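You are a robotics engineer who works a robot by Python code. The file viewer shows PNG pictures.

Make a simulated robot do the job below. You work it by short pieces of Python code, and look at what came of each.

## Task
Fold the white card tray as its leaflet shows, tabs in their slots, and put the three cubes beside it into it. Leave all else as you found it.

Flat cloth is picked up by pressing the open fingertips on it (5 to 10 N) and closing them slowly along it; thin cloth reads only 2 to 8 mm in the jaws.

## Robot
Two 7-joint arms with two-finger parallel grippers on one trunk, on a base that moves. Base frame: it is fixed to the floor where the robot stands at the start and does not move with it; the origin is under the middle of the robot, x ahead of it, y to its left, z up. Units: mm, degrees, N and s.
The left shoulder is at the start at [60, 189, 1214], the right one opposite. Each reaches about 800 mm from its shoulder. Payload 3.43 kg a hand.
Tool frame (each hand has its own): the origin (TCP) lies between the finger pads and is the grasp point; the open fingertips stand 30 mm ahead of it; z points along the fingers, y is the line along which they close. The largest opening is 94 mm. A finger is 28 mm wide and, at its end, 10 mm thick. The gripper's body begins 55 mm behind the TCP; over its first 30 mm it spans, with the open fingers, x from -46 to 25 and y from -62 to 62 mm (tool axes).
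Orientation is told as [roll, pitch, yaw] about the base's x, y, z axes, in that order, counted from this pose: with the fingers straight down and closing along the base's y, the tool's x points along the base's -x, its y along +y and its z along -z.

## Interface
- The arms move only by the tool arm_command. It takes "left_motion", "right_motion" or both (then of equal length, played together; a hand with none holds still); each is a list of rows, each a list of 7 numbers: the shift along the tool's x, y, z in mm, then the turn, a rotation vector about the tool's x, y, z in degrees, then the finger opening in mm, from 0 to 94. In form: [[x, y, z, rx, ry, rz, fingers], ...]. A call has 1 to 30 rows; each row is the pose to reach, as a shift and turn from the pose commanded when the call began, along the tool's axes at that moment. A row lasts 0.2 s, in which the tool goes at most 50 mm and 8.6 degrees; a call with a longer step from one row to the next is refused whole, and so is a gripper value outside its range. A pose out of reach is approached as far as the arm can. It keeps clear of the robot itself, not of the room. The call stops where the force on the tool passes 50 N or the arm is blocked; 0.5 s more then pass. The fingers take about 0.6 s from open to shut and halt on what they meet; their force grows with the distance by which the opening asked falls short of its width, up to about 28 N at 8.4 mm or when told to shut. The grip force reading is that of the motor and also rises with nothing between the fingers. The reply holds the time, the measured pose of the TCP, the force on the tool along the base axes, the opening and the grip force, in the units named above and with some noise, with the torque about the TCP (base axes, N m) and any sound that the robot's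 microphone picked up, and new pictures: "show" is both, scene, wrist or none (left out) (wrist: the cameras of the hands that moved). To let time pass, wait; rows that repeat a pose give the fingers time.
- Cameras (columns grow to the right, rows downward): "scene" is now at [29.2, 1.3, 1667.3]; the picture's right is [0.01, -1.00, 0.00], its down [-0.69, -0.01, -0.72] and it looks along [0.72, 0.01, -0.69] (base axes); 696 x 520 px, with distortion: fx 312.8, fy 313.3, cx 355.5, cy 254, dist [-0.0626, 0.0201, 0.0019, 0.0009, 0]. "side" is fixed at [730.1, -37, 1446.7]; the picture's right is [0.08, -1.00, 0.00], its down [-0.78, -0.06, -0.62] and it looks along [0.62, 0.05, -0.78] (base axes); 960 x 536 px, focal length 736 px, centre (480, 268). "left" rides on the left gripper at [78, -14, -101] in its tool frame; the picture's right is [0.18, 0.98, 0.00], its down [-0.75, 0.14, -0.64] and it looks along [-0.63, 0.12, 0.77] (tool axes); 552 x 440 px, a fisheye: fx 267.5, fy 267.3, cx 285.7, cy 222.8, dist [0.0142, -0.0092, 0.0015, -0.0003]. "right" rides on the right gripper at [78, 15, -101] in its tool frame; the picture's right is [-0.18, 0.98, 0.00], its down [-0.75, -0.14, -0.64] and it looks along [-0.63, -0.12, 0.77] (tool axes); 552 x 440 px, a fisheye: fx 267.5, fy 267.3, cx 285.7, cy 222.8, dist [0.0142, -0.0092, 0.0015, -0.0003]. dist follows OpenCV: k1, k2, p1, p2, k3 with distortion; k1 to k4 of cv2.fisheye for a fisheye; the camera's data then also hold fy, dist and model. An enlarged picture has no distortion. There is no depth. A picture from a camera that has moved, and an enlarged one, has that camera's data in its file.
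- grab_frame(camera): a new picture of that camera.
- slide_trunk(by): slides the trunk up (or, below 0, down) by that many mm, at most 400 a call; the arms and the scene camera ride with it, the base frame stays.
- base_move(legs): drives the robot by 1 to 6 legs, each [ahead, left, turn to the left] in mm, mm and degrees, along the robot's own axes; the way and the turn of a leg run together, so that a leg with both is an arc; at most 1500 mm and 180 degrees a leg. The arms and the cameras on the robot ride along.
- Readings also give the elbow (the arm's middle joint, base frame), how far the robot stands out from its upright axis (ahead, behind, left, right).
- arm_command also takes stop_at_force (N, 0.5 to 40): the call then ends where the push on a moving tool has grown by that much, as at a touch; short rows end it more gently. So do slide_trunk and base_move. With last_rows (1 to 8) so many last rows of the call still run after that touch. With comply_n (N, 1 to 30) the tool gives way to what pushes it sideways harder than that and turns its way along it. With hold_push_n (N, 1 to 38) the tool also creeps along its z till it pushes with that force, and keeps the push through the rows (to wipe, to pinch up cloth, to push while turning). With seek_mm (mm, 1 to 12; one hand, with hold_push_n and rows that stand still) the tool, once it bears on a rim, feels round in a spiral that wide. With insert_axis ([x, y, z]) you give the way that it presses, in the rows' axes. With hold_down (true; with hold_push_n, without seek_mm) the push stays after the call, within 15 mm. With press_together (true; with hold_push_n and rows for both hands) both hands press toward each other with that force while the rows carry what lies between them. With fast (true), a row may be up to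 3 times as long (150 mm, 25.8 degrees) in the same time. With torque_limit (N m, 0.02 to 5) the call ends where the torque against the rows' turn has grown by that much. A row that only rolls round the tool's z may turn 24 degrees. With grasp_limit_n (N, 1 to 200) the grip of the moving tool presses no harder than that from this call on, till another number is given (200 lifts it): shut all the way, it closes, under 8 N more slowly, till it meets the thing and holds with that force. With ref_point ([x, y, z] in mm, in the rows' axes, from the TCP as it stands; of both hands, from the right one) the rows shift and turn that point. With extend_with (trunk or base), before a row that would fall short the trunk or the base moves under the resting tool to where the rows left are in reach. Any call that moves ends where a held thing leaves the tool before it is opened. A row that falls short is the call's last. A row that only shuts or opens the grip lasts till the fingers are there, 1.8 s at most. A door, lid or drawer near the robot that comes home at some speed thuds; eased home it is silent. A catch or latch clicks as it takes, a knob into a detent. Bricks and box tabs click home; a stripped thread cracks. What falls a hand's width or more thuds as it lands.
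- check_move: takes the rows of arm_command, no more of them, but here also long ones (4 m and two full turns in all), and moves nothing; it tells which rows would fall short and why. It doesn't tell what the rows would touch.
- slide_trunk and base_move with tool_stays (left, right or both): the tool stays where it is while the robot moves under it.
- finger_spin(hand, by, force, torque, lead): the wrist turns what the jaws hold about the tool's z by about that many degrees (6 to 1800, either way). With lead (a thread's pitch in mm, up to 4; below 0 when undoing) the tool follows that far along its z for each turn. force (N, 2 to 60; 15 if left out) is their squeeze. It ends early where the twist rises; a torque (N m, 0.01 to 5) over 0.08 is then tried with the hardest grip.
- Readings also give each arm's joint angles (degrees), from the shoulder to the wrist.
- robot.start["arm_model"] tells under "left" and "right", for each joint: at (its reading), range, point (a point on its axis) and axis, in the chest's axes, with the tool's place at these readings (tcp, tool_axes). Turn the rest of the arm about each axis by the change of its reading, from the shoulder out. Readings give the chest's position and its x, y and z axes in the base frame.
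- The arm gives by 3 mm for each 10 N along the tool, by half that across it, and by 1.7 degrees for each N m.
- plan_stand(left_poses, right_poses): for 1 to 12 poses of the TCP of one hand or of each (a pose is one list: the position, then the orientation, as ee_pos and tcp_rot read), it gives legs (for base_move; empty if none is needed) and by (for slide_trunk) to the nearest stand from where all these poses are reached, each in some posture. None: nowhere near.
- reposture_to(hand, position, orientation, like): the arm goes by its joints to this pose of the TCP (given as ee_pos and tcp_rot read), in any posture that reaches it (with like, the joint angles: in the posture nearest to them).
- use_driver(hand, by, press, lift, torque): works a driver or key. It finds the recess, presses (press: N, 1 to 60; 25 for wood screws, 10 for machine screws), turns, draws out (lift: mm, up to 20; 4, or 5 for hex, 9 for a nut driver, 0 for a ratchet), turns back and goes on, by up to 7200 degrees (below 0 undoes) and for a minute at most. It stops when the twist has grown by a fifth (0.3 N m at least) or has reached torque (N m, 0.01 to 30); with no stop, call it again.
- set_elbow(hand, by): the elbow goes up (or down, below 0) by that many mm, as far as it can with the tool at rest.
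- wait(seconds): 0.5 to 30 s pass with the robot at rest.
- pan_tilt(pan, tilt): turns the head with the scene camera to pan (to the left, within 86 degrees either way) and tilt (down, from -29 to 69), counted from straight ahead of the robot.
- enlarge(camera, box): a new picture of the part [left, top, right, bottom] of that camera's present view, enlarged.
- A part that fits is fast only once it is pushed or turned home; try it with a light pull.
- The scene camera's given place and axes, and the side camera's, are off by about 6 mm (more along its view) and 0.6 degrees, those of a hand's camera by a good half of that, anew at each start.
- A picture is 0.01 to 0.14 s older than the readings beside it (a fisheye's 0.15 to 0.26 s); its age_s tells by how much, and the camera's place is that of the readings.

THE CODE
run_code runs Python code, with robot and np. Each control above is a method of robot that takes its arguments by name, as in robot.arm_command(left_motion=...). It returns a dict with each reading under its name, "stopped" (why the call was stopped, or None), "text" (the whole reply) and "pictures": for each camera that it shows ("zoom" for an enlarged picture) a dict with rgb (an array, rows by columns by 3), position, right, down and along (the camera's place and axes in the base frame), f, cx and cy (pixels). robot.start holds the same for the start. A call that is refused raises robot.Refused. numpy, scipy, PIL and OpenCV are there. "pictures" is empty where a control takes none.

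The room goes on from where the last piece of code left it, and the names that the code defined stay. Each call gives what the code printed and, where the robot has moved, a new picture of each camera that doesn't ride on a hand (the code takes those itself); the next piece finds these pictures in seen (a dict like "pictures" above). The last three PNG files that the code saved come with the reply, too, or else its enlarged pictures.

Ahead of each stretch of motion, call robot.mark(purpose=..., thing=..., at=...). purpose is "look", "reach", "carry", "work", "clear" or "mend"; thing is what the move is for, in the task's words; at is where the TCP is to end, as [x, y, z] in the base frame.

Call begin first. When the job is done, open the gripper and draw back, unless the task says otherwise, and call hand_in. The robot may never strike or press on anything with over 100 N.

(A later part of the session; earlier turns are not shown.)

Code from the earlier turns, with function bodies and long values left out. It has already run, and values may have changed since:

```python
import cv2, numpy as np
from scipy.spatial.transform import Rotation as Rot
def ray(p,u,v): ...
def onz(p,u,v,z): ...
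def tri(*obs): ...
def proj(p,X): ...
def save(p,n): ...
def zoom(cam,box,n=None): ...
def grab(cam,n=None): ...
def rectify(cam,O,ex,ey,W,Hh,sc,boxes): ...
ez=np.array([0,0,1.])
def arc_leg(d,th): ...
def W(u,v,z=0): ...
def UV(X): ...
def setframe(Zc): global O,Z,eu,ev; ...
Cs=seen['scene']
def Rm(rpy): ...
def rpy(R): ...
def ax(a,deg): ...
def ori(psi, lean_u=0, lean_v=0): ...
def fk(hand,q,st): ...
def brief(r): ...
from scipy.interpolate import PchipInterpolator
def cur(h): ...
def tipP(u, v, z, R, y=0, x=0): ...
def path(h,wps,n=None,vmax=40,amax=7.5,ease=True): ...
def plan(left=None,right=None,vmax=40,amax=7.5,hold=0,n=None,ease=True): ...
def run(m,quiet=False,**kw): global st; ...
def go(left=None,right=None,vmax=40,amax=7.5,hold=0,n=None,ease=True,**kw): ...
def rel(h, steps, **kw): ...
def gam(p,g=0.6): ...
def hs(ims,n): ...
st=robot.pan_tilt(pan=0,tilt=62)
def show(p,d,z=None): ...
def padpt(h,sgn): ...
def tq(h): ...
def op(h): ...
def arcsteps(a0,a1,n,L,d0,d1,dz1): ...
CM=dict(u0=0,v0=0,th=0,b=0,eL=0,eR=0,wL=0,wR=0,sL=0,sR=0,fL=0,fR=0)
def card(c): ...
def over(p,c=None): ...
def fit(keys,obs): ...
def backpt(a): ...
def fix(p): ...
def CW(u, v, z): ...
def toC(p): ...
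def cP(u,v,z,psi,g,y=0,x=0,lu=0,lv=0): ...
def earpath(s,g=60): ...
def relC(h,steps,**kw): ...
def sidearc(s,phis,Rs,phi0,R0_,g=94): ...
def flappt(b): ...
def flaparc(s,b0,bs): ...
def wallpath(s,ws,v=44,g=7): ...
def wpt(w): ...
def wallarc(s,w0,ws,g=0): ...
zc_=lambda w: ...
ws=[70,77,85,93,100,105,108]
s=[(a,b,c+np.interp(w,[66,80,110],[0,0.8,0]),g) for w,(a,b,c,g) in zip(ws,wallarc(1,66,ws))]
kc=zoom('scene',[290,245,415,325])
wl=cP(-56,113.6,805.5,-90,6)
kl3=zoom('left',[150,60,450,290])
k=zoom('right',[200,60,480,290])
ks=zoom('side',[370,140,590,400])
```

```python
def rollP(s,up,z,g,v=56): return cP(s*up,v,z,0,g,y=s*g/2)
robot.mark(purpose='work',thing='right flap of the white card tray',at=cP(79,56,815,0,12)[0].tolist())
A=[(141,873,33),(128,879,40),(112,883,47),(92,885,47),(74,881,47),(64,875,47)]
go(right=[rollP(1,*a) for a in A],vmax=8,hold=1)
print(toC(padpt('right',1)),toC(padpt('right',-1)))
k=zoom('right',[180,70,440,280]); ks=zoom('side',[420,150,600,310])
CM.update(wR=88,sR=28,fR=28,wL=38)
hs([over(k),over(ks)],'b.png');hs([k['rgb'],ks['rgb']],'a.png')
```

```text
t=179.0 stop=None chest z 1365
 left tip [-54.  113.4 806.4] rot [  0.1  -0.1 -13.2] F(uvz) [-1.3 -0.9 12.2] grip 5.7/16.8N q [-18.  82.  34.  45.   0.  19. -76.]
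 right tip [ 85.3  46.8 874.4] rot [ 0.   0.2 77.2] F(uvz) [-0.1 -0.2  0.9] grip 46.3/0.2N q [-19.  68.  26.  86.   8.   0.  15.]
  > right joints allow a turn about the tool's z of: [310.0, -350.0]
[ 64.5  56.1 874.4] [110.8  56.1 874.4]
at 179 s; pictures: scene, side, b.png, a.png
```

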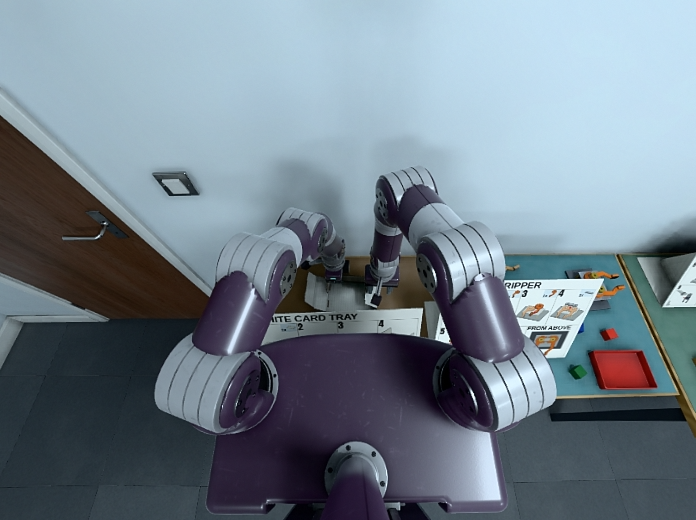

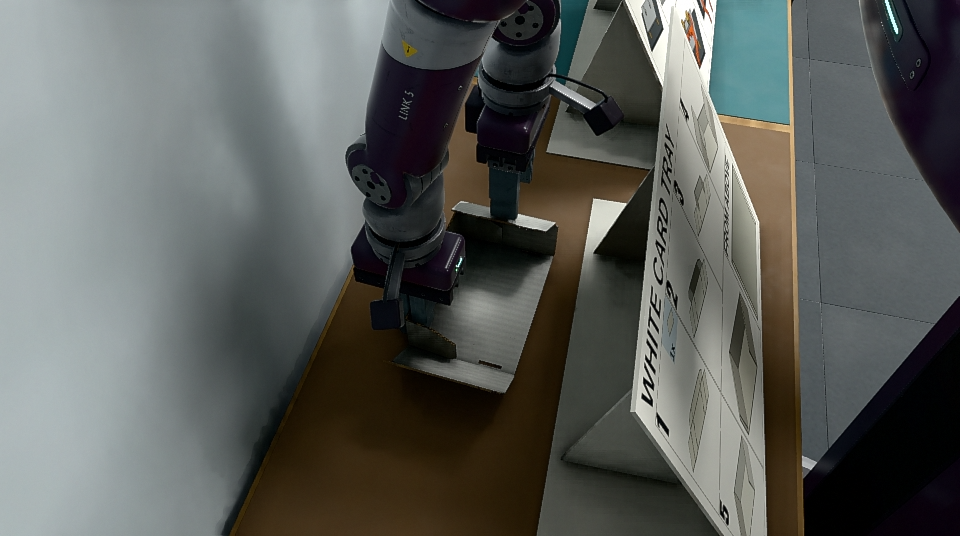

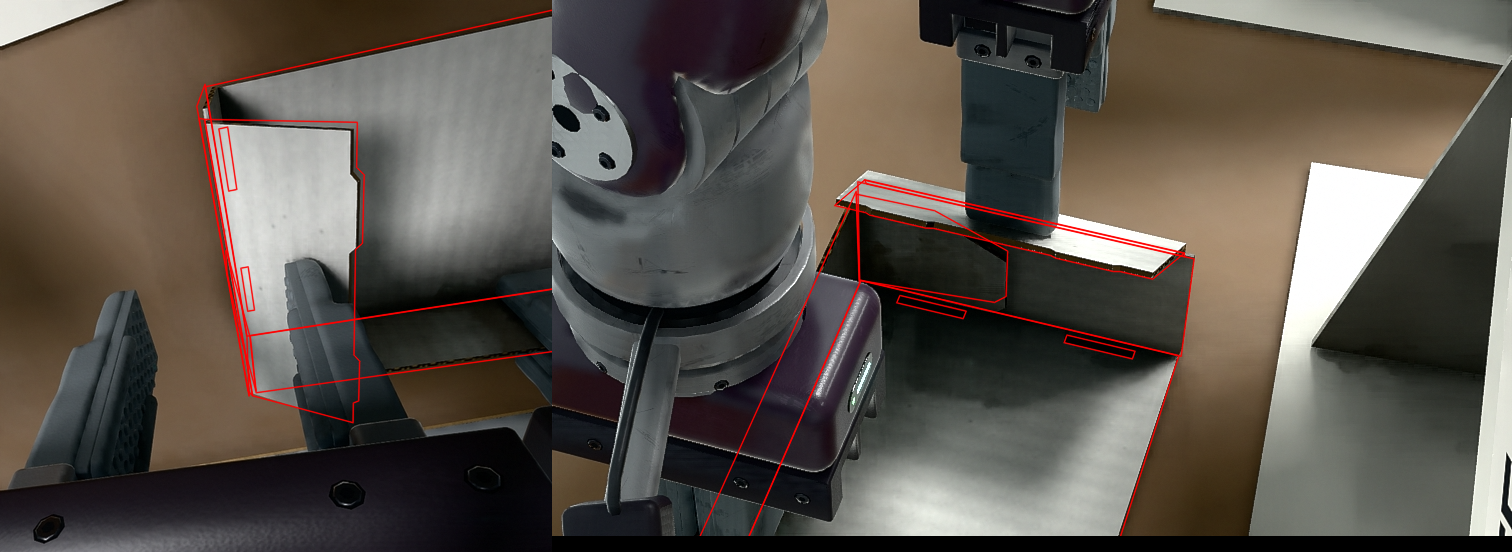

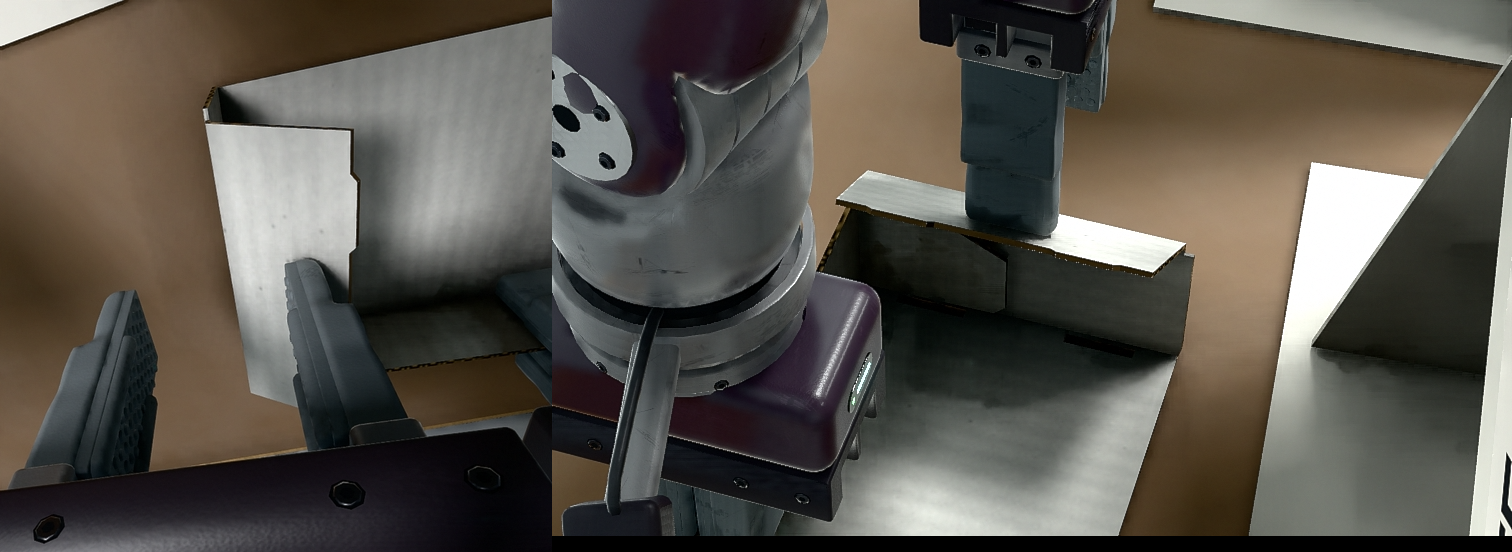

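```python
B=[(56.5,868,47),(50,855,46),(51.5,841,37),(56,832,30),(60,826,25)]
go(right=[rollP(1,*a) for a in B],vmax=6,hold=2,stop_at_force=12)
print(toC(padpt('right',1)),toC(padpt('right',-1)))
k=zoom('right',[180,30,420,280]); ks=zoom('side',[420,170,600,310])
CM.update(wR=88,sR=76,fR=76)
hs([over(k),over(ks)],'b.png');hs([k['rgb'],ks['rgb']],'a.png')
```

```text
t=182.4 stop=None chest z 1365
 left tip [-53.6 113.6 806.3] rot [  0.2  -0.1 -13.1] F(uvz) [ 0.7 -1.2 11.9] grip 5.7/17.4N q [-18.  82.  34.  45.   0.  19. -76.]
 right tip [ 70.5  49.3 827.5] rot [ 0.1 -0.5 76.9] F(uvz) [-0.9  0.6 -0.1] grip 25.1/0.8N q [-22.  80.  19.  80.   9.  -0.  16.]
  > left_mean force: [0.52, -1.46, 12.55]
  > right_mean force: [-1.27, 0.39, 0.46]
  > right joints allow a turn about the tool's z of: [310.0, -360.0]
[ 60.2  57.8 827.5] [ 85.3  57.7 827.5]
at 182 s; pictures: scene, side, b.png, a.png
```

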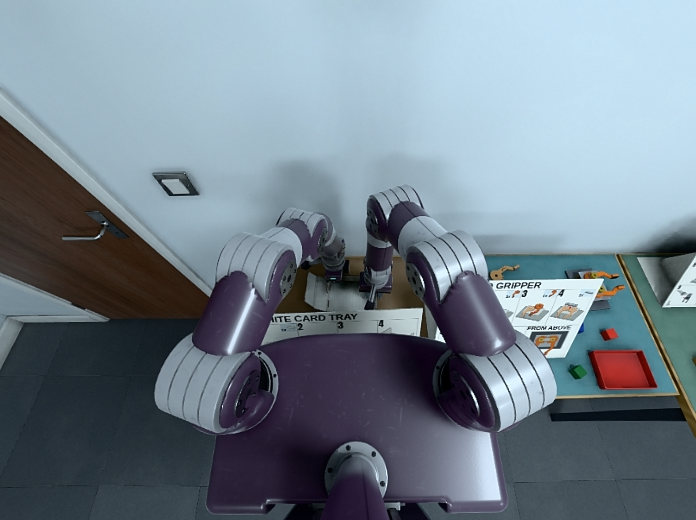

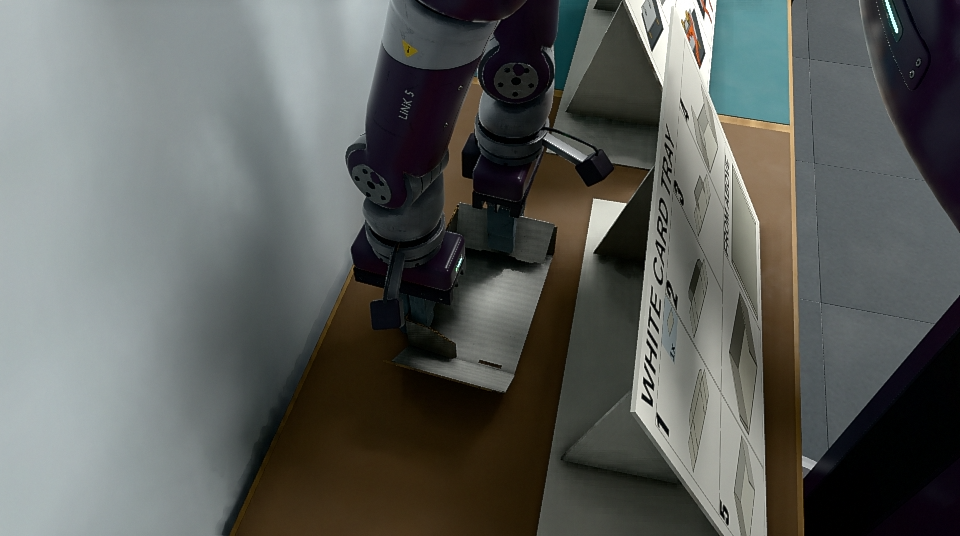

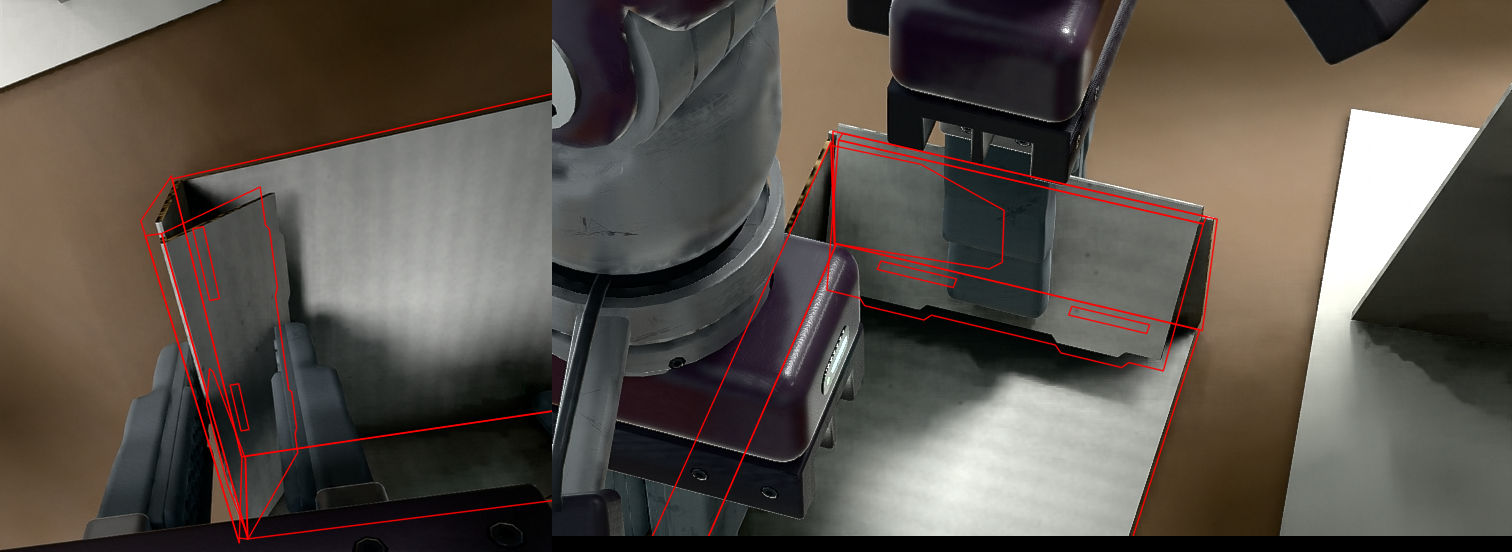

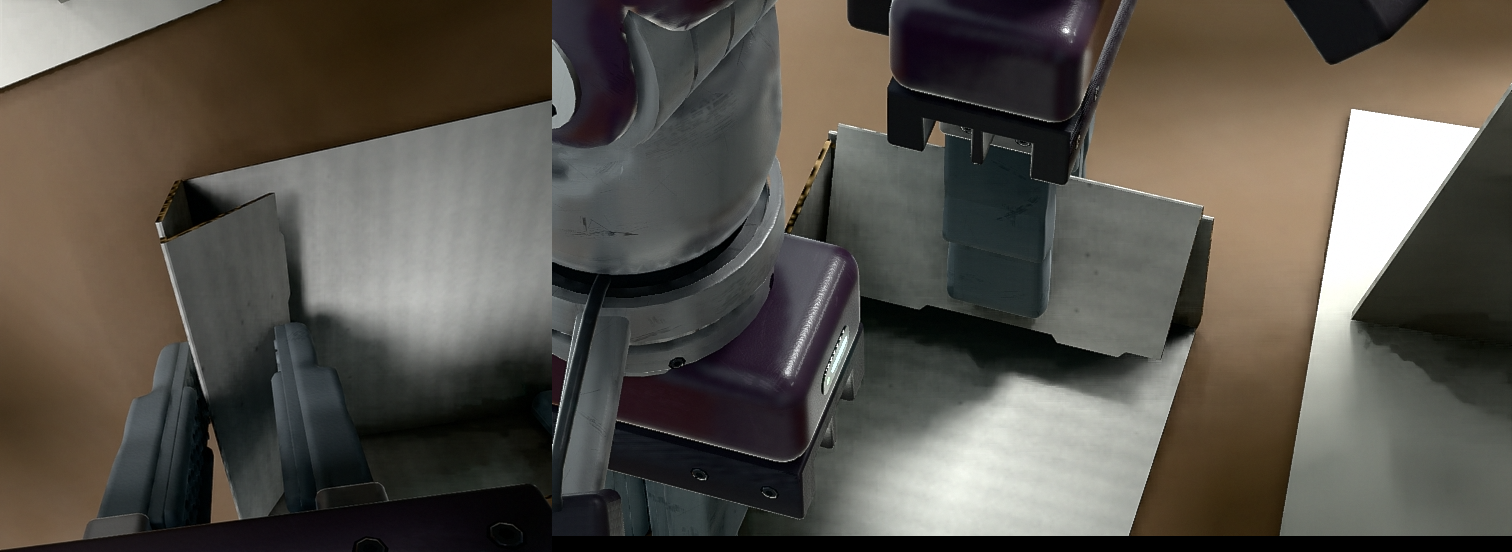

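```python
relC('right',[(1.5,0,-3.5,22),(3,0,-7,19),(4.5,0,-10.5,16),(6,0,-13,13),(6.5,0,-15,10),(6.5,0,-15,10)],grasp_limit_n=14)
print(toC(padpt('right',1)),toC(padpt('right',-1)))
k=zoom('right',[200,30,380,250]); ks=zoom('side',[440,190,580,290])
hs([gam(k,0.7),gam(ks,0.7)],'a.png')
```

```text
t=184.4 stop=stopped in row 6 (right hand): the held thing left the tool; the commanded pose is now the measured one chest z 1365
 left tip [-53.7 113.8 806.2] rot [  0.1  -0.1 -12.9] F(uvz) [ 1.9 -1.9 13.4] grip 5.7/17.8N q [-18.  82.  33.  45.   0.  19. -76.]
 right tip [ 76.5  47.4 811.3] rot [ 0.1 -0.1 77.1] F(uvz) [-1.8 -0.5 -0.9] grip 16.2/0.8N q [-21.  82.  22.  76.   9.   1.  15.]
  > right joints allow a turn about the tool's z of: [310.0, -360.0]
  > stopped in row 6 (right hand): the held thing left the tool; the commanded pose is now the measured one
[ 70.7  56.2 811.3] [ 86.9  56.2 811.3]
at 185 s; pictures: scene, side, a.png
```

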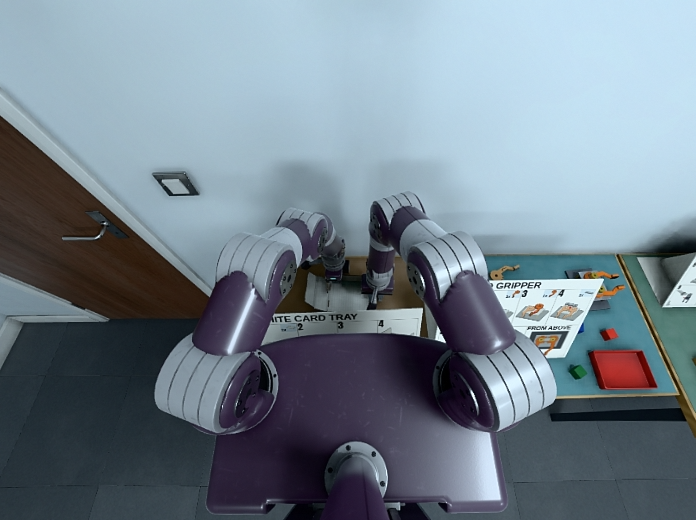

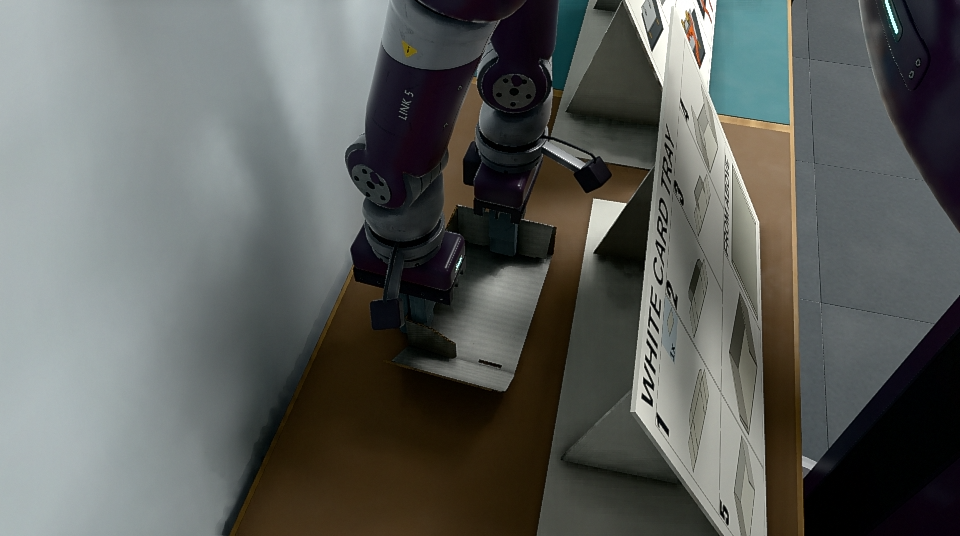

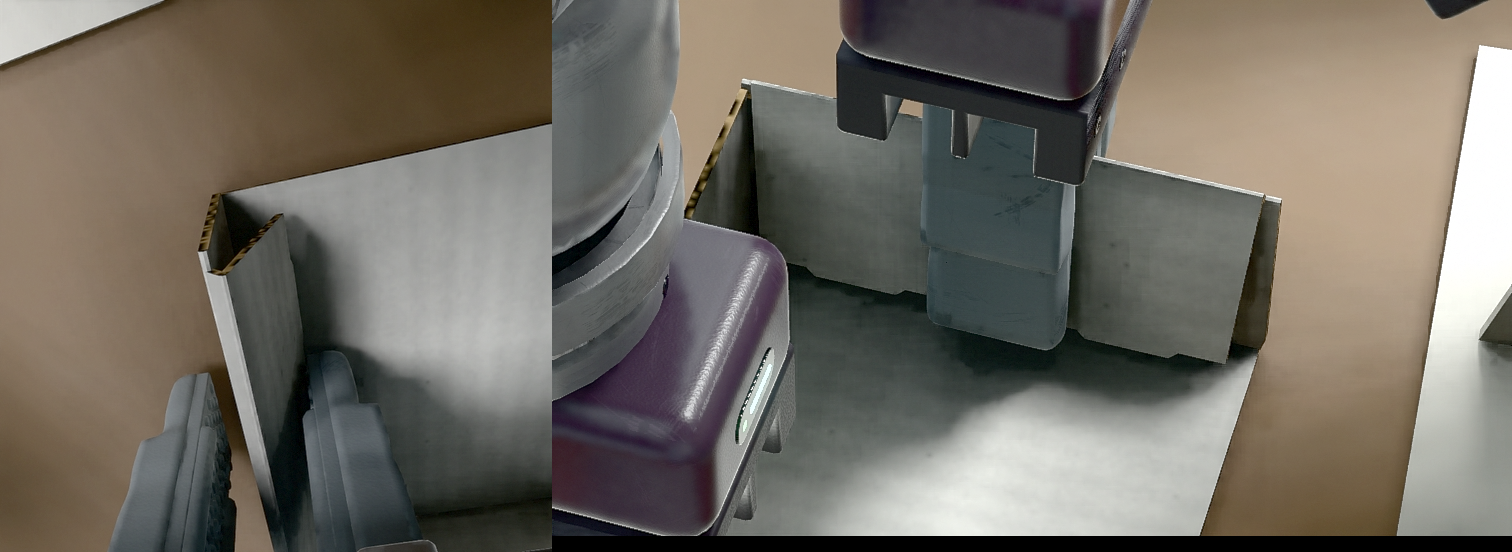

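```python
relC('right',[(0,0,0,13),(0,0,0,0),(0,0,0,0)],grasp_limit_n=14)
print(toC(padpt('right',1)),toC(padpt('right',-1)))
k=zoom('right',[200,30,380,250]); ks=zoom('side',[440,190,580,290])
hs([gam(k,0.7),gam(ks,0.7)],'a.png')
```

```text
t=186.5 stop=None chest z 1365
 left tip [-53.4 114.7 805.7] rot [  0.2  -0.1 -13. ] F(uvz) [ 1.  -2.1 11.1] grip 5.7/17.4N q [-18.  82.  33.  45.   0.  19. -76.]
 right tip [ 74.7  47.5 811.2] rot [ 0.2  0.  77.1] F(uvz) [-0.8  0.1  0.5] grip 10.3/12.5N q [-21.  81.  23.  75.  10.   1.  14.]
  > left_mean force: [0.48, -2.08, 13.75]
  > right_mean force: [-0.73, 0.63, 0.0]
  > right joints allow a turn about the tool's z of: [310.0, -360.0]
[ 71.8  56.2 811.2] [ 82.1  56.2 811.2]
at 187 s; pictures: scene, side, a.png
```

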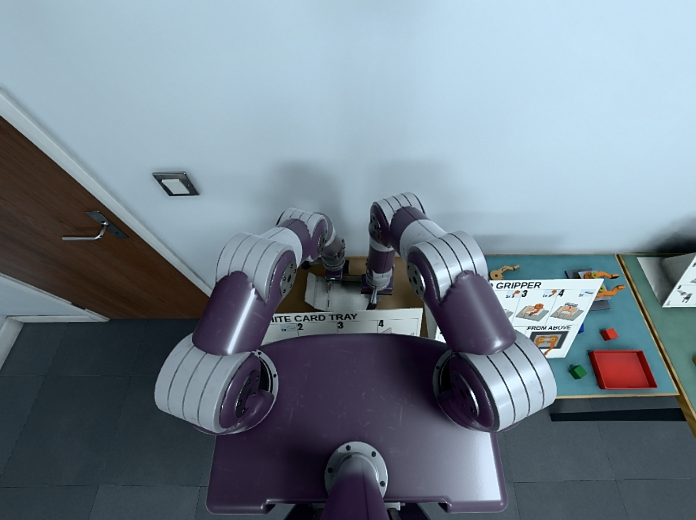

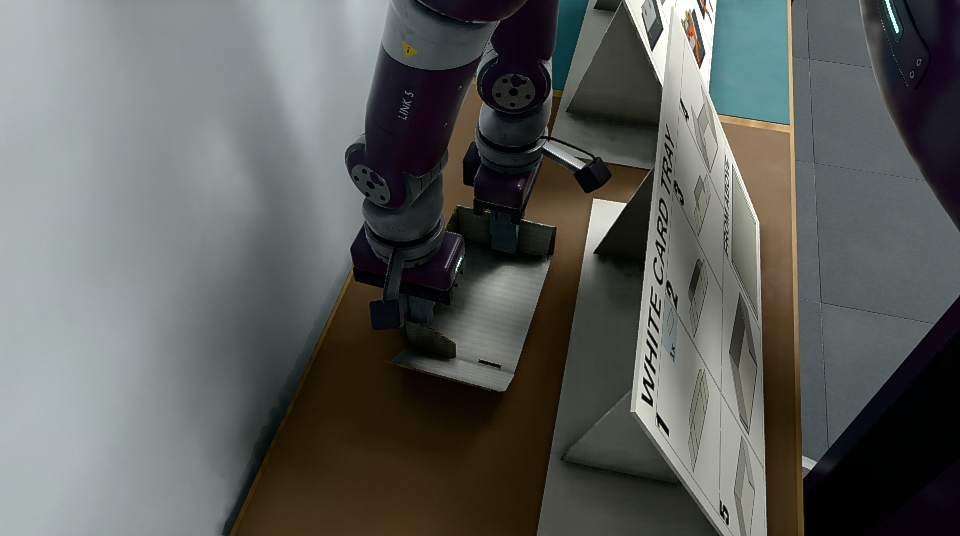

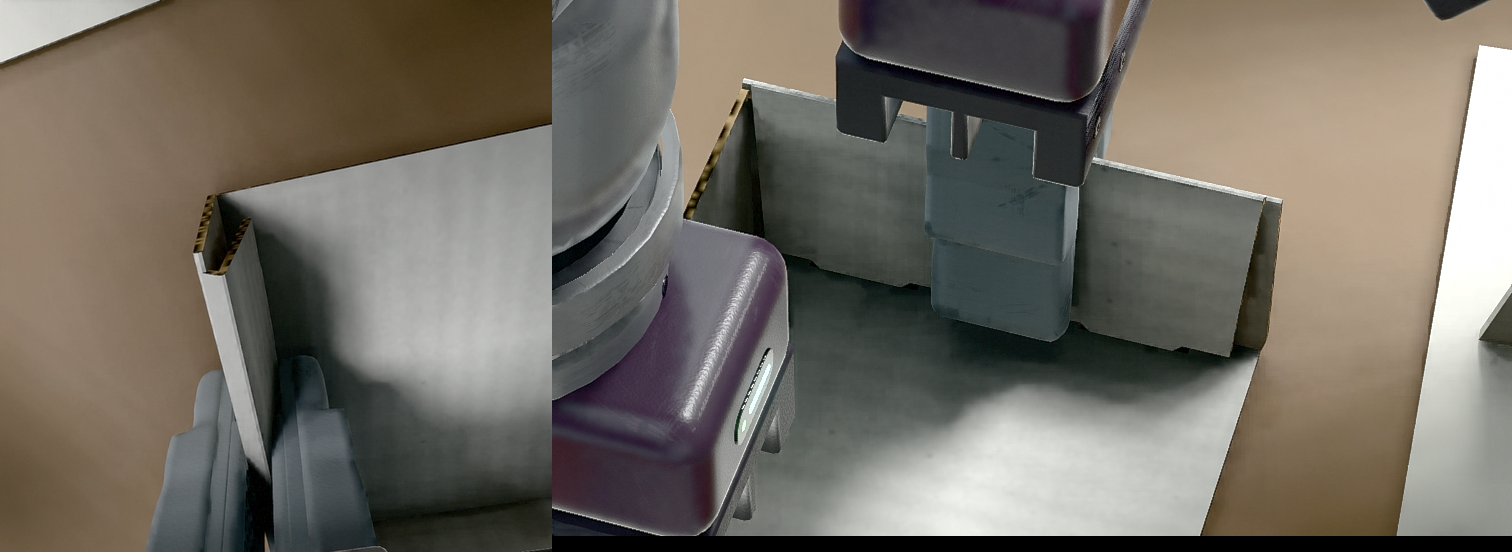

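```python
print(st['text'])
k=zoom('right',[245,85,315,155]); ks=zoom('side',[508,222,566,266]); ks2=zoom('side',[445,202,505,250])
hs([gam(k,0.6),gam(ks,0.5)],'a.png'); hs([gam(ks2,0.5)],'b.png')
```

```text
time_s: 186.5
left_ee_pos: [1158.1, 65.0, 835.7]
left_tcp_rot: [0.2, -0.1, -13.0]
left_wrist_force: [0.6, -2.2, 11.1]
left_mean force: [0.48, -2.08, 13.75]
left_still pressing with: 14
left_torque: [-0.07, 0.01, 0.04]
left_grip_width: 5.7
left_grasp_force: 17.4
left_joint angles: [-17.8, 82.4, 33.3, 45.3, 0.3, 18.8, -75.8]
left_elbow: [1101.2, -44.1, 1284.4]
right_ee_pos: [1273.4, -22.5, 841.2]
right_tcp_rot: [0.2, 0.0, 77.1]
right_wrist_force: [-0.8, 0.2, 0.5]
right_mean force: [-0.73, 0.63, 0.0]
right_torque: [-0.01, 0.03, 0.0]
right_grip_width: 10.3
right_grasp_force: 12.5
right_joint angles: [-20.9, 81.4, 22.7, 74.7, 9.8, 1.1, 14.3]
right_elbow: [1281.6, -65.7, 1318.3]
right joints allow a turn about the tool's z of: [310.0, -360.0]
trunk travel left (down, up): [-937.0, 53.0]
robot x, y, heading: [1143.9, -389.0, 80.6]
stands out: [498.0, 246.0, 271.0, 274.0]
chest position: [1145.7, -387.7, 1365.1]
chest axes: [[0.1676, 0.9859, -0.0009], [-0.9859, 0.1676, 0.0002], [0.0003, 0.0009, 1.0]]
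head pan, tilt: [0.0, 61.9]
at 187 s; pictures: a.png, b.png
```

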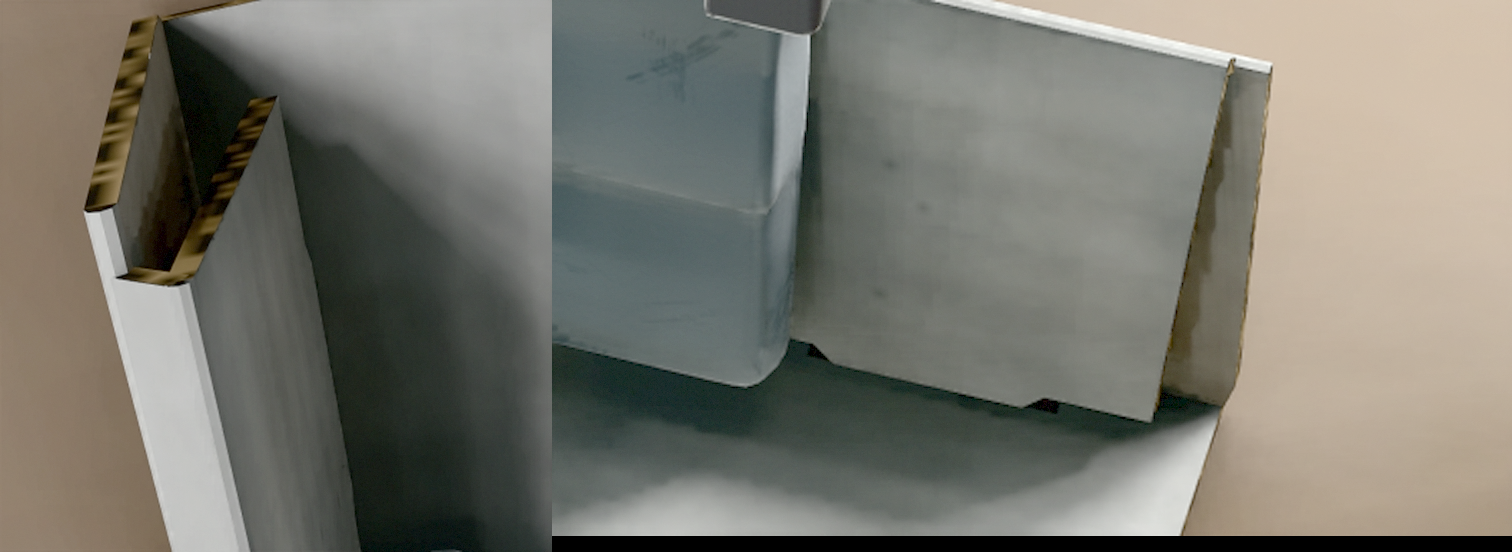

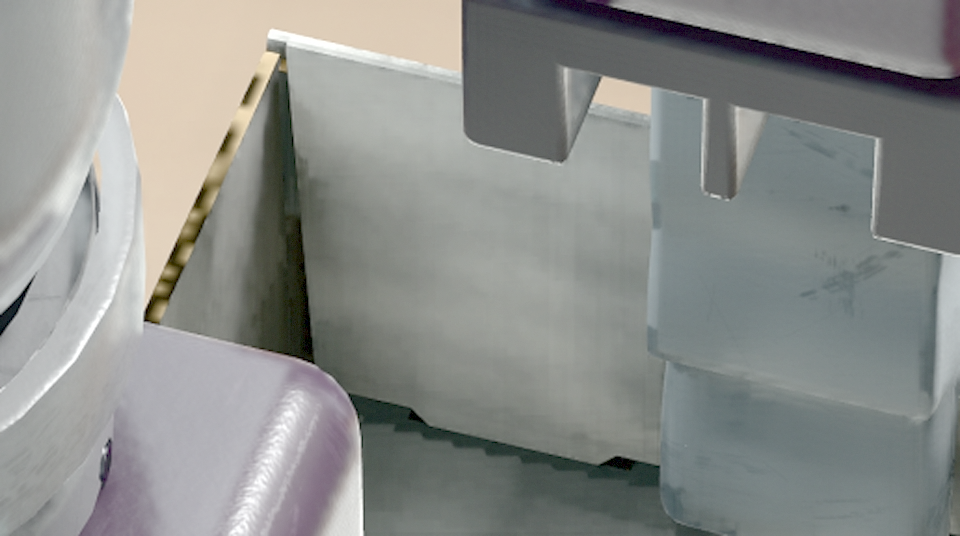

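```python
def onv(p,a,b,v):
    o,d=ray(fix(p),a,b);o2=toC(UV(o));d2=toC(UV(o+d))-o2;return o2+d2*(v-o2[1])/d2[1]
for n,a,z in [('wall foot in',(163,19),804),('wall foot out',(131,18),804),('wall top in',(113,208),851.6),('wall top out',(85,210),851.6),('h1',(127,273),851.6),('h2',(170,270),851.6),('flap top out',(192,281),851.6),('flap bot in',(252,99),806),('flap bot out',(277,96),806)]:
    print(n,toC(UV(onz(k,*a,z))))
for n,a,b in [('flap corner',(277,96),(1152-552,422)),('floor corner',(163,19),(1223-552,406)),('wall top',(113,208),(1271-552,73))]:
    x,e=tri((k,*a),(fix(ks),*b));print(n,toC(UV(x)),e)
print('slot corner',toC(UV(onz(fix(ks),1057-552,414,804))))
```

```text
wall foot in [ 79.1   3.2 804. ]
wall foot out [ 81.2   2.8 804. ]
wall top in [ 78.3   2.5 851.6]
wall top out [ 79.6   2.3 851.6]
h1 [ 78.4   5.6 851.6]
h2 [ 76.3   5.8 851.6]
flap top out [ 75.3   6.5 851.6]
flap bot in [ 73.9   8.9 806. ]
flap bot out [ 72.2   9.  806. ]
flap corner [ 71.8   7.  811.4] [0.8, 0.8]
floor corner [ 78.6   1.8 807.5] [0.9, 0.9]
wall top [ 77.6   0.8 855.3] [0.7, 0.7]
slot corner [ 75.8  15.8 804. ]
at 187 s; pictures: none, as the robot has not moved
```

```python
relC('right',[(0,0,0,0)]*3,grasp_limit_n=200)
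print(toC(padpt('right',1)),toC(padpt('right',-1)))
k=zoom('right',[245,85,315,155]); ks=zoom('side',[508,222,566,266])
hs([gam(k,0.6),gam(ks,0.5)],'a.png')
```

```text
t=187.4 stop=None chest z 1365
 left tip [-53.4 114.9 805.7] rot [  0.1  -0.1 -13. ] F(uvz) [ 1.9 -1.7 13. ] grip 5.7/17.6N q [-18.  82.  33.  45.   0.  19. -76.]
 right tip [ 74.8  47.7 811.3] rot [ 0.2  0.1 77.2] F(uvz) [-0.9  0.9 -0.4] grip 9.4/25.9N q [-21.  82.  22.  75.  10.   1.  14.]
  > left_mean force: [0.55, -1.5, 13.7]
  > right_mean force: [-0.34, 0.08, -0.11]
  > right joints allow a turn about the tool's z of: [310.0, -360.0]
[ 72.4  56.4 811.3] [ 81.8  56.4 811.3]
at 187 s; pictures: scene, side, a.png
```

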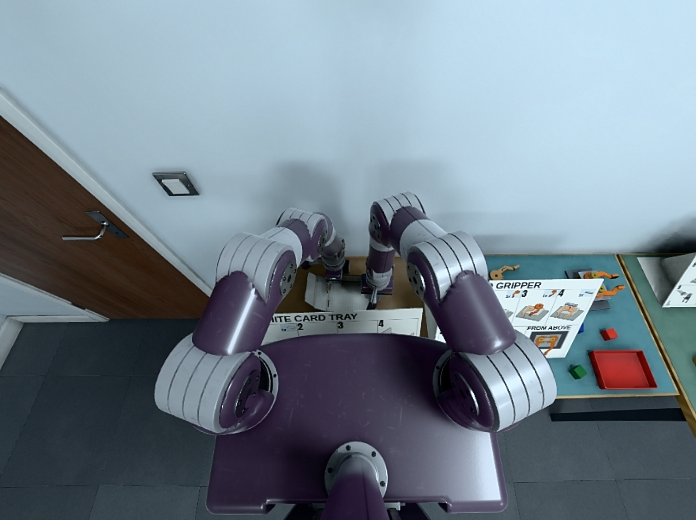

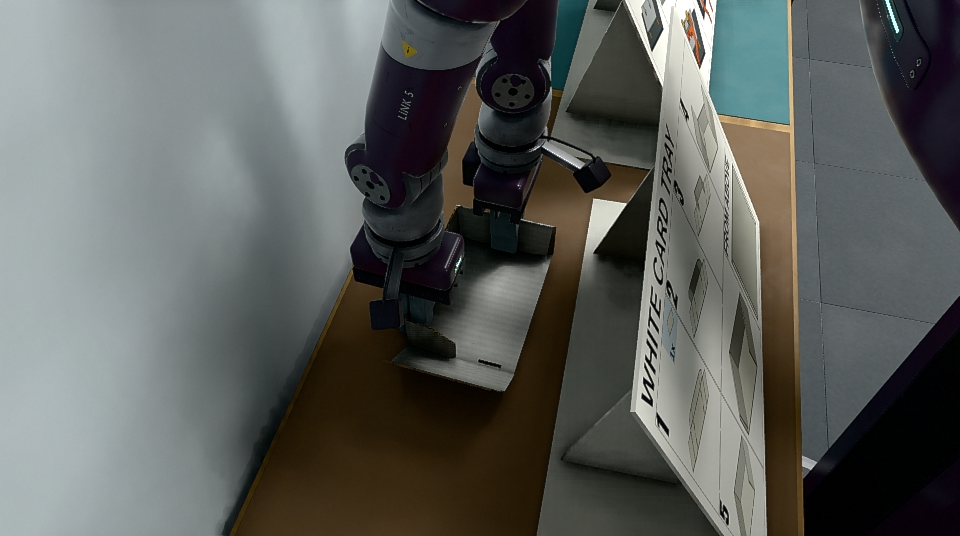

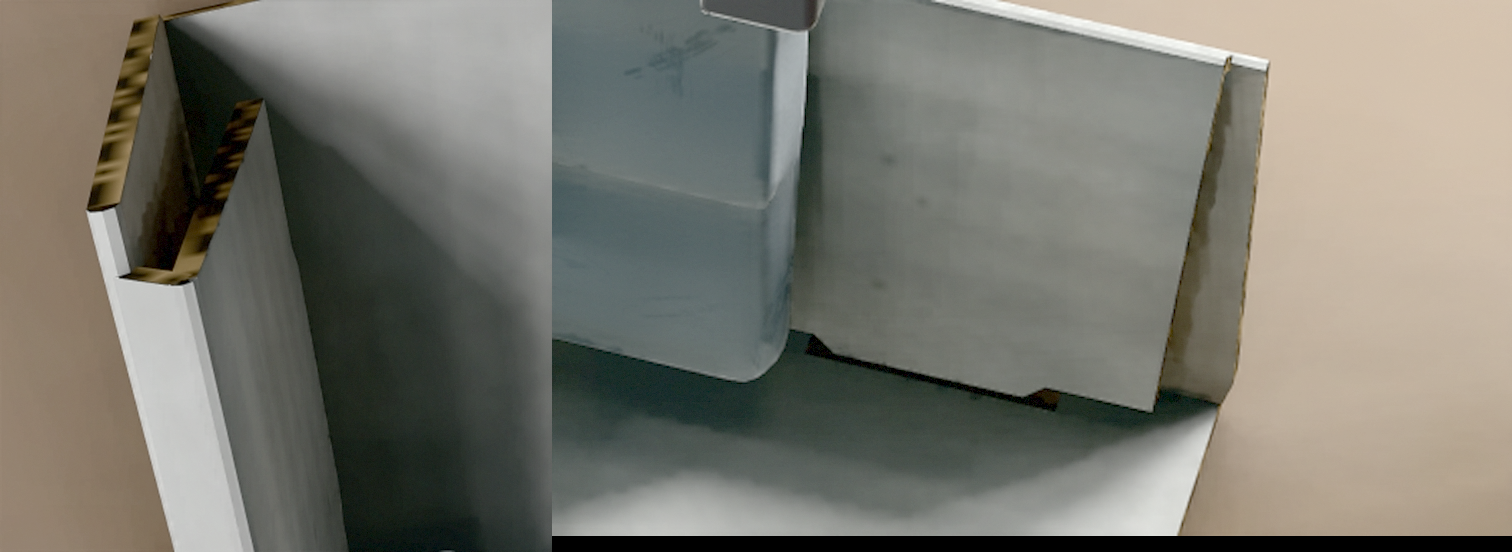

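```python
print([k_ for k_ in st.keys()])
relC('right',[(0,0,0,14),(0,0,0,19),(0,0,0,19)])
print([k_ for k_ in st.keys()][-8:])
k=zoom('right',[245,85,315,155]); ks=zoom('side',[508,222,566,266])
hs([gam(k,0.6),gam(ks,0.5)],'a.png')
k2=zoom('right',[200,30,380,250]); ks2=zoom('side',[440,190,580,290])
hs([gam(k2,0.7),gam(ks2,0.7)],'b.png')
```

```text
['stopped', 'text', 'time_s', 'left_ee_pos', 'left_tcp_rot', 'left_wrist_force', 'left_mean force', 'left_still pressing with', 'left_torque', 'left_grip_width', 'left_grasp_force', 'left_joint angles', 'left_elbow', 'right_ee_pos', 'right_tcp_rot', 'right_wrist_force', 'right_mean force', 'right_torque', 'right_grip_width', 'right_grasp_force', 'right_joint angles', 'right_elbow', "right joints allow a turn about the tool's z of", 'trunk travel left (down, up)', 'robot x, y, heading', 'stands out', 'chest position', 'chest axes', 'head pan, tilt', 'pictures']
t=188.8 stop=None chest z 1365
 left tip [-53.4 114.9 805.7] rot [  0.2  -0.1 -13. ] F(uvz) [ 0.5 -1.5 12.6] grip 5.7/17.5N q [-18.  82.  33.  45.   0.  19. -76.]
 right tip [ 74.6  47.6 811. ] rot [ 0.3 -0.1 77.2] F(uvz) [-0.5  0.8  0.1] grip 18.9/0.2N q [-21.  81.  23.  74.  10.   1.  14.]
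  > left_mean force: [0.9, -1.87, 13.64]
  > right_mean force: [-1.11, 0.0, -0.05]
  > right joints allow a turn about the tool's z of: [310.0, -360.0]
["right joints allow a turn about the tool's z of", 'trunk travel left (down, up)', 'robot x, y, heading', 'stands out', 'chest position', 'chest axes', 'head pan, tilt', 'pictures']
at 189 s; pictures: scene, side, a.png, b.png
```

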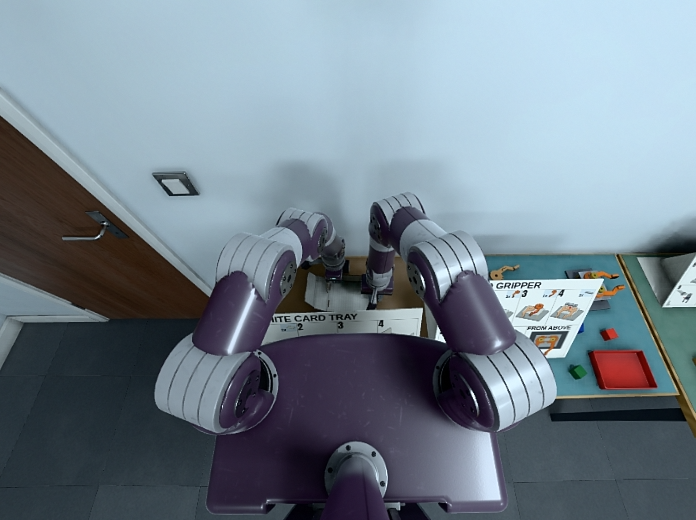

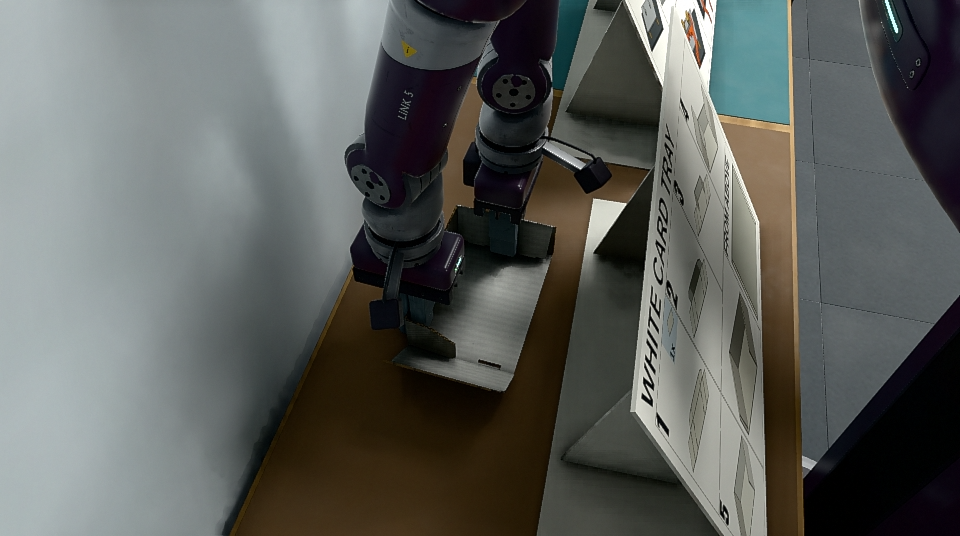

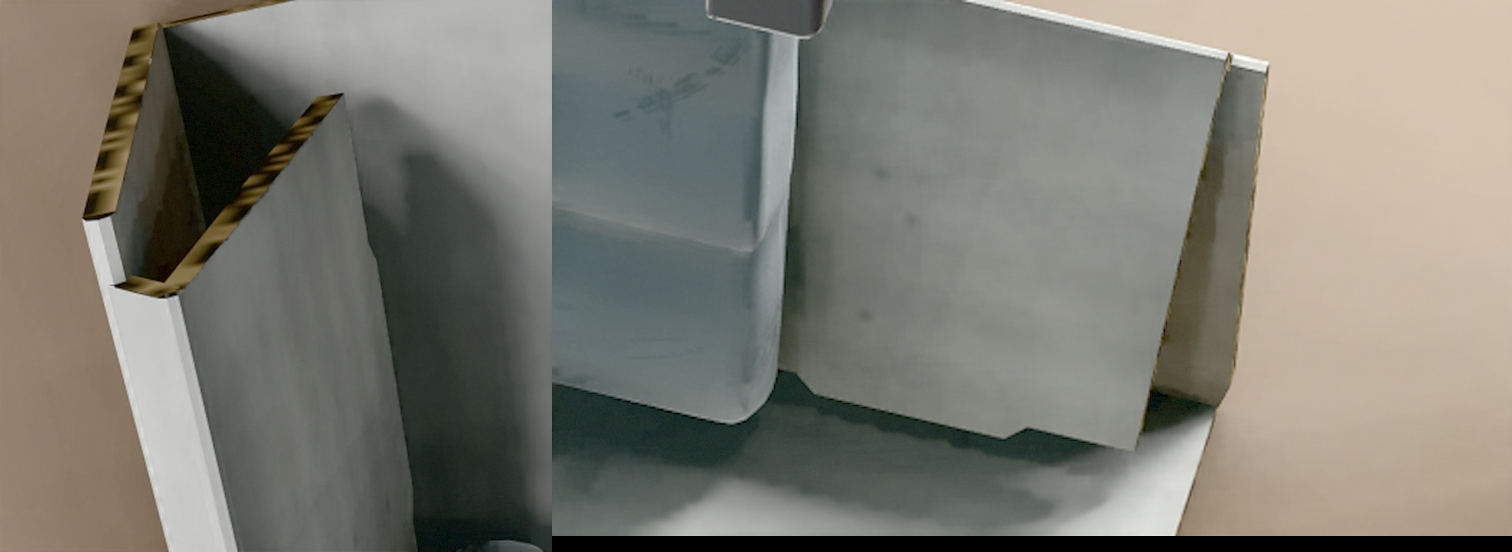

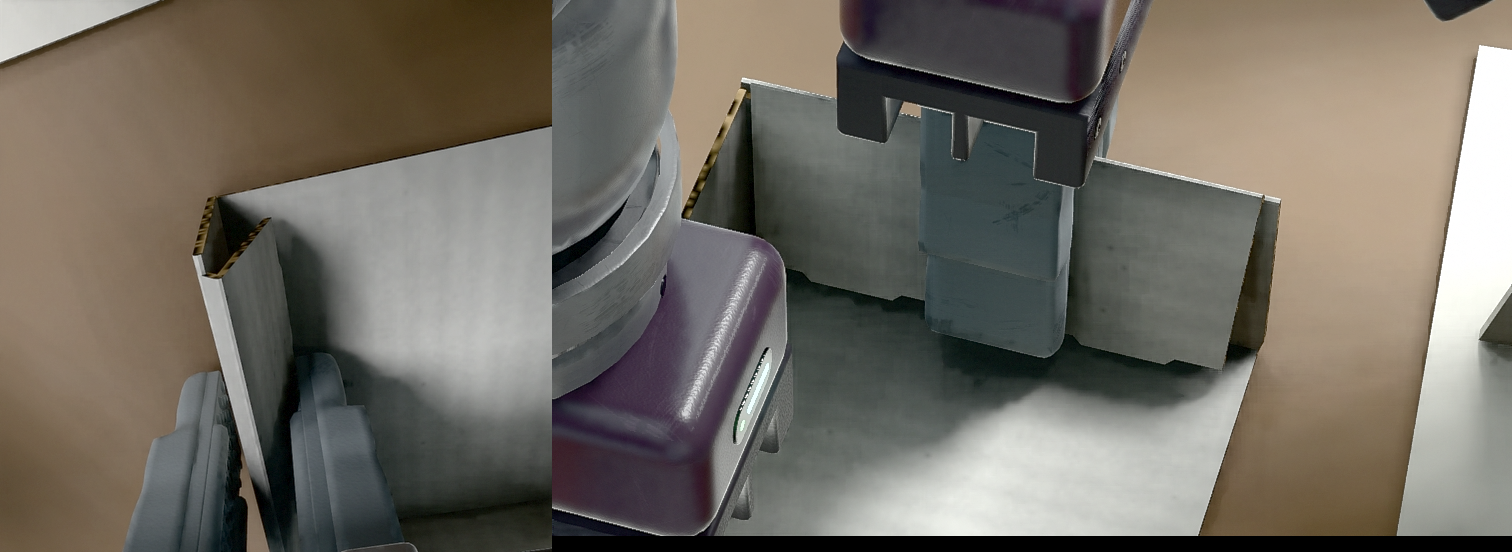

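```python
SW=4.7;FL=45.3
def pressP(s,u,v,z,psi,g,lean):
    # inner finger's corner (x=+14, pad side) at (s*u,v,z); the outer finger is raised by 'lean'
    R=ax(ez,CM['th'])@ori(s*psi)@ax([1,0,0],s*lean)
    return (tipP(*CW(s*u,v,z),R,y=s*g/2,x=14),R,g)
def tpt(w,x,y,z=30): return toC(UV(w[0]+w[1]@np.array([x,y,z])))
wps=[pressP(1,67.5,41,814,6,45,3),pressP(1,68,35,822,22,88,8),pressP(1,70,22,835,52,92,14),pressP(1,71.5,14,838,80,92,14)]
for w in wps: print(tpt(w,14,w[2]/2),tpt(w,14,-w[2]/2),tpt(w,-14,-w[2]/2),'wrist',tpt(w,0,0,-205),'cam',tpt(w,78,15,-101))
m=plan(right=wps,vmax=8,amax=6);print(len(m['right_motion']),robot.check_move(**m)['text'])
```

```text
[ 67.5  41.  814. ] [112.2  45.7 816.4] [109.3  73.5 816.4] wrist [  76.2   56.  1049.9] cam [ 74.8 -22.6 945.2]
[ 68.  35. 822.] [148.8  67.6 834.2] [138.3  93.6 834.2] wrist [  72.8   52.1 1060.8] cam [101.7 -20.4 955.8]
[ 70.  22. 835.] [125.   92.3 857.3] [102.9 109.6 857.3] wrist [  51.4   21.  1074.1] cam [119.4 -18.7 969.6]
[ 71.5  14.  838. ] [ 87.  101.9 860.3] [ 59.4 106.8 860.3] wrist [  55.6    4.4 1077.1] cam [134.2   1.3 972.6]
28 every row is in reach
at 189 s; pictures: scene, side
```

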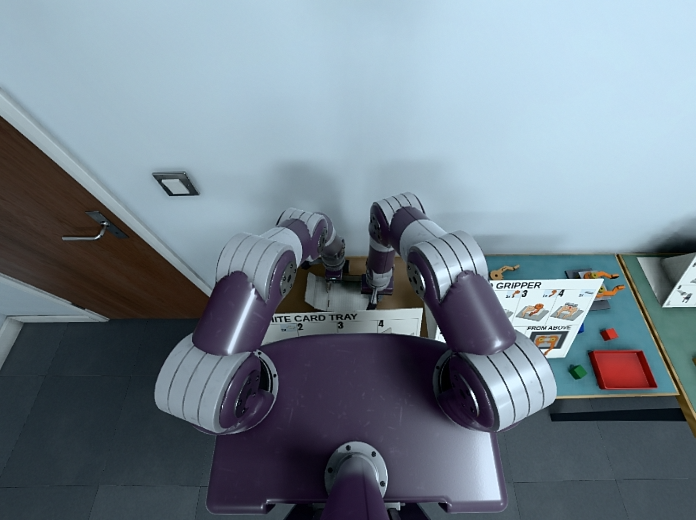

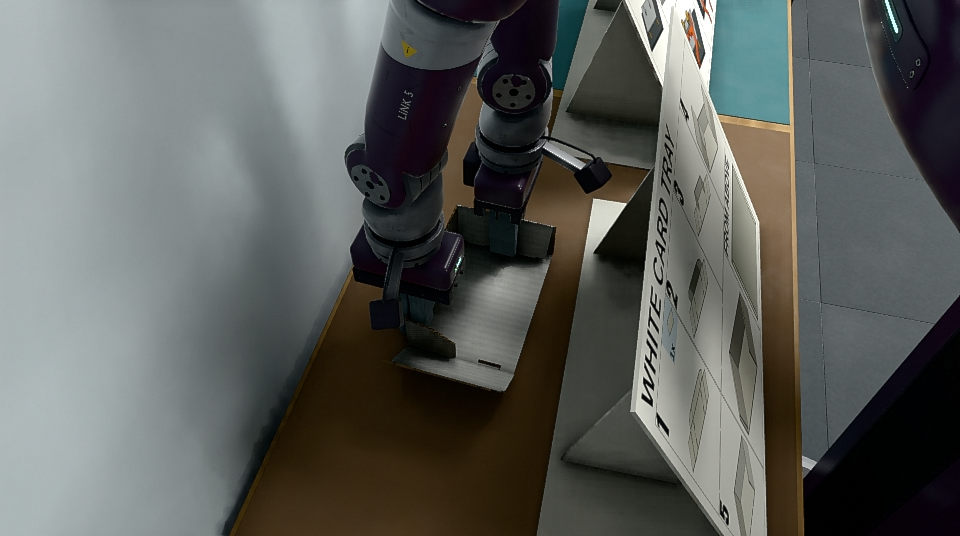

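```python
def pressPath(s,K,n):
    K=np.array(K,float); f=PchipInterpolator(K[:,0],K[:,1:])
    return [pressP(s,*f(t)) for t in np.linspace(0,1,n+1)[1:]]
def direct(h,wps):
    p0,Ra=cur(h)
    return {h+'_motion':[[float(x) for x in list(Ra.T@(p-p0))+list(np.degrees(Rot.from_matrix(Ra.T@R).as_rotvec()))+[g]] for p,R,g in wps]}
K=[(0,67.6,42.3,811,0,19,0),(0.22,67.5,41,814,5,46,3),(0.5,68,36,823,22,84,9),(0.78,70,25,835,55,86,15),(1,71,19,838,80,86,15)]
wps=pressPath(1,K,26)
robot.mark(purpose='work',thing='right tabs of the white card tray',at=wps[-1][0].tolist())
run(direct('right',wps),stop_at_force=10)
def now(h,x,y,z=30):
    p,R=cur(h);return toC(UV(p+R@np.array([x,y*st[h+'_grip_width']/2,z])))
print(now('right',14,1),now('right',14,-1),now('right',-14,-1))
print(np.array([UV(p) for p in fk('right',st['right_joint angles'],st)[0]]))
k2=zoom('right',[130,60,450,280]); ks2=zoom('side',[430,170,600,290])
hs([gam(k2,0.7),gam(ks2,0.7)],'b.png')
```

```text
t=194.4 stop=None chest z 1361
 left tip [-53.6 115.  805.7] rot [  0.2  -0.1 -12.9] F(uvz) [ 2.3 -1.3 13.3] grip 5.7/17.1N q [-18.  81.  35.  45.   0.  19. -76.]
 right tip [ 63.2  53.4 850.3] rot [-14.9   0.  156.9] F(uvz) [-1.4 -0.4  1.2] grip 84.8/0.1N q [-29.  88.  -5. 107.  26. -23. -73.]
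  > right joints allow a turn about the tool's z of: [240.0, -100.0]
[ 71.7  18.6 839.4] [ 86.2  99.2 861.2] [ 58.6 104.2 861.2]
[[ 198.  -274.3 1261. ]
 [ 198.  -274.4 1361. ]
 [ 121.1 -135.6 1365.4]
 [  42.5    5.9 1349.8]
 [  33.1   22.8 1258.6]
 [  48.5   -4.7 1077.4]
 [  52.7   12.8 1009.8]
 [  60.7   46.7  879.3]]
at 194 s; pictures: scene, side, b.png
```

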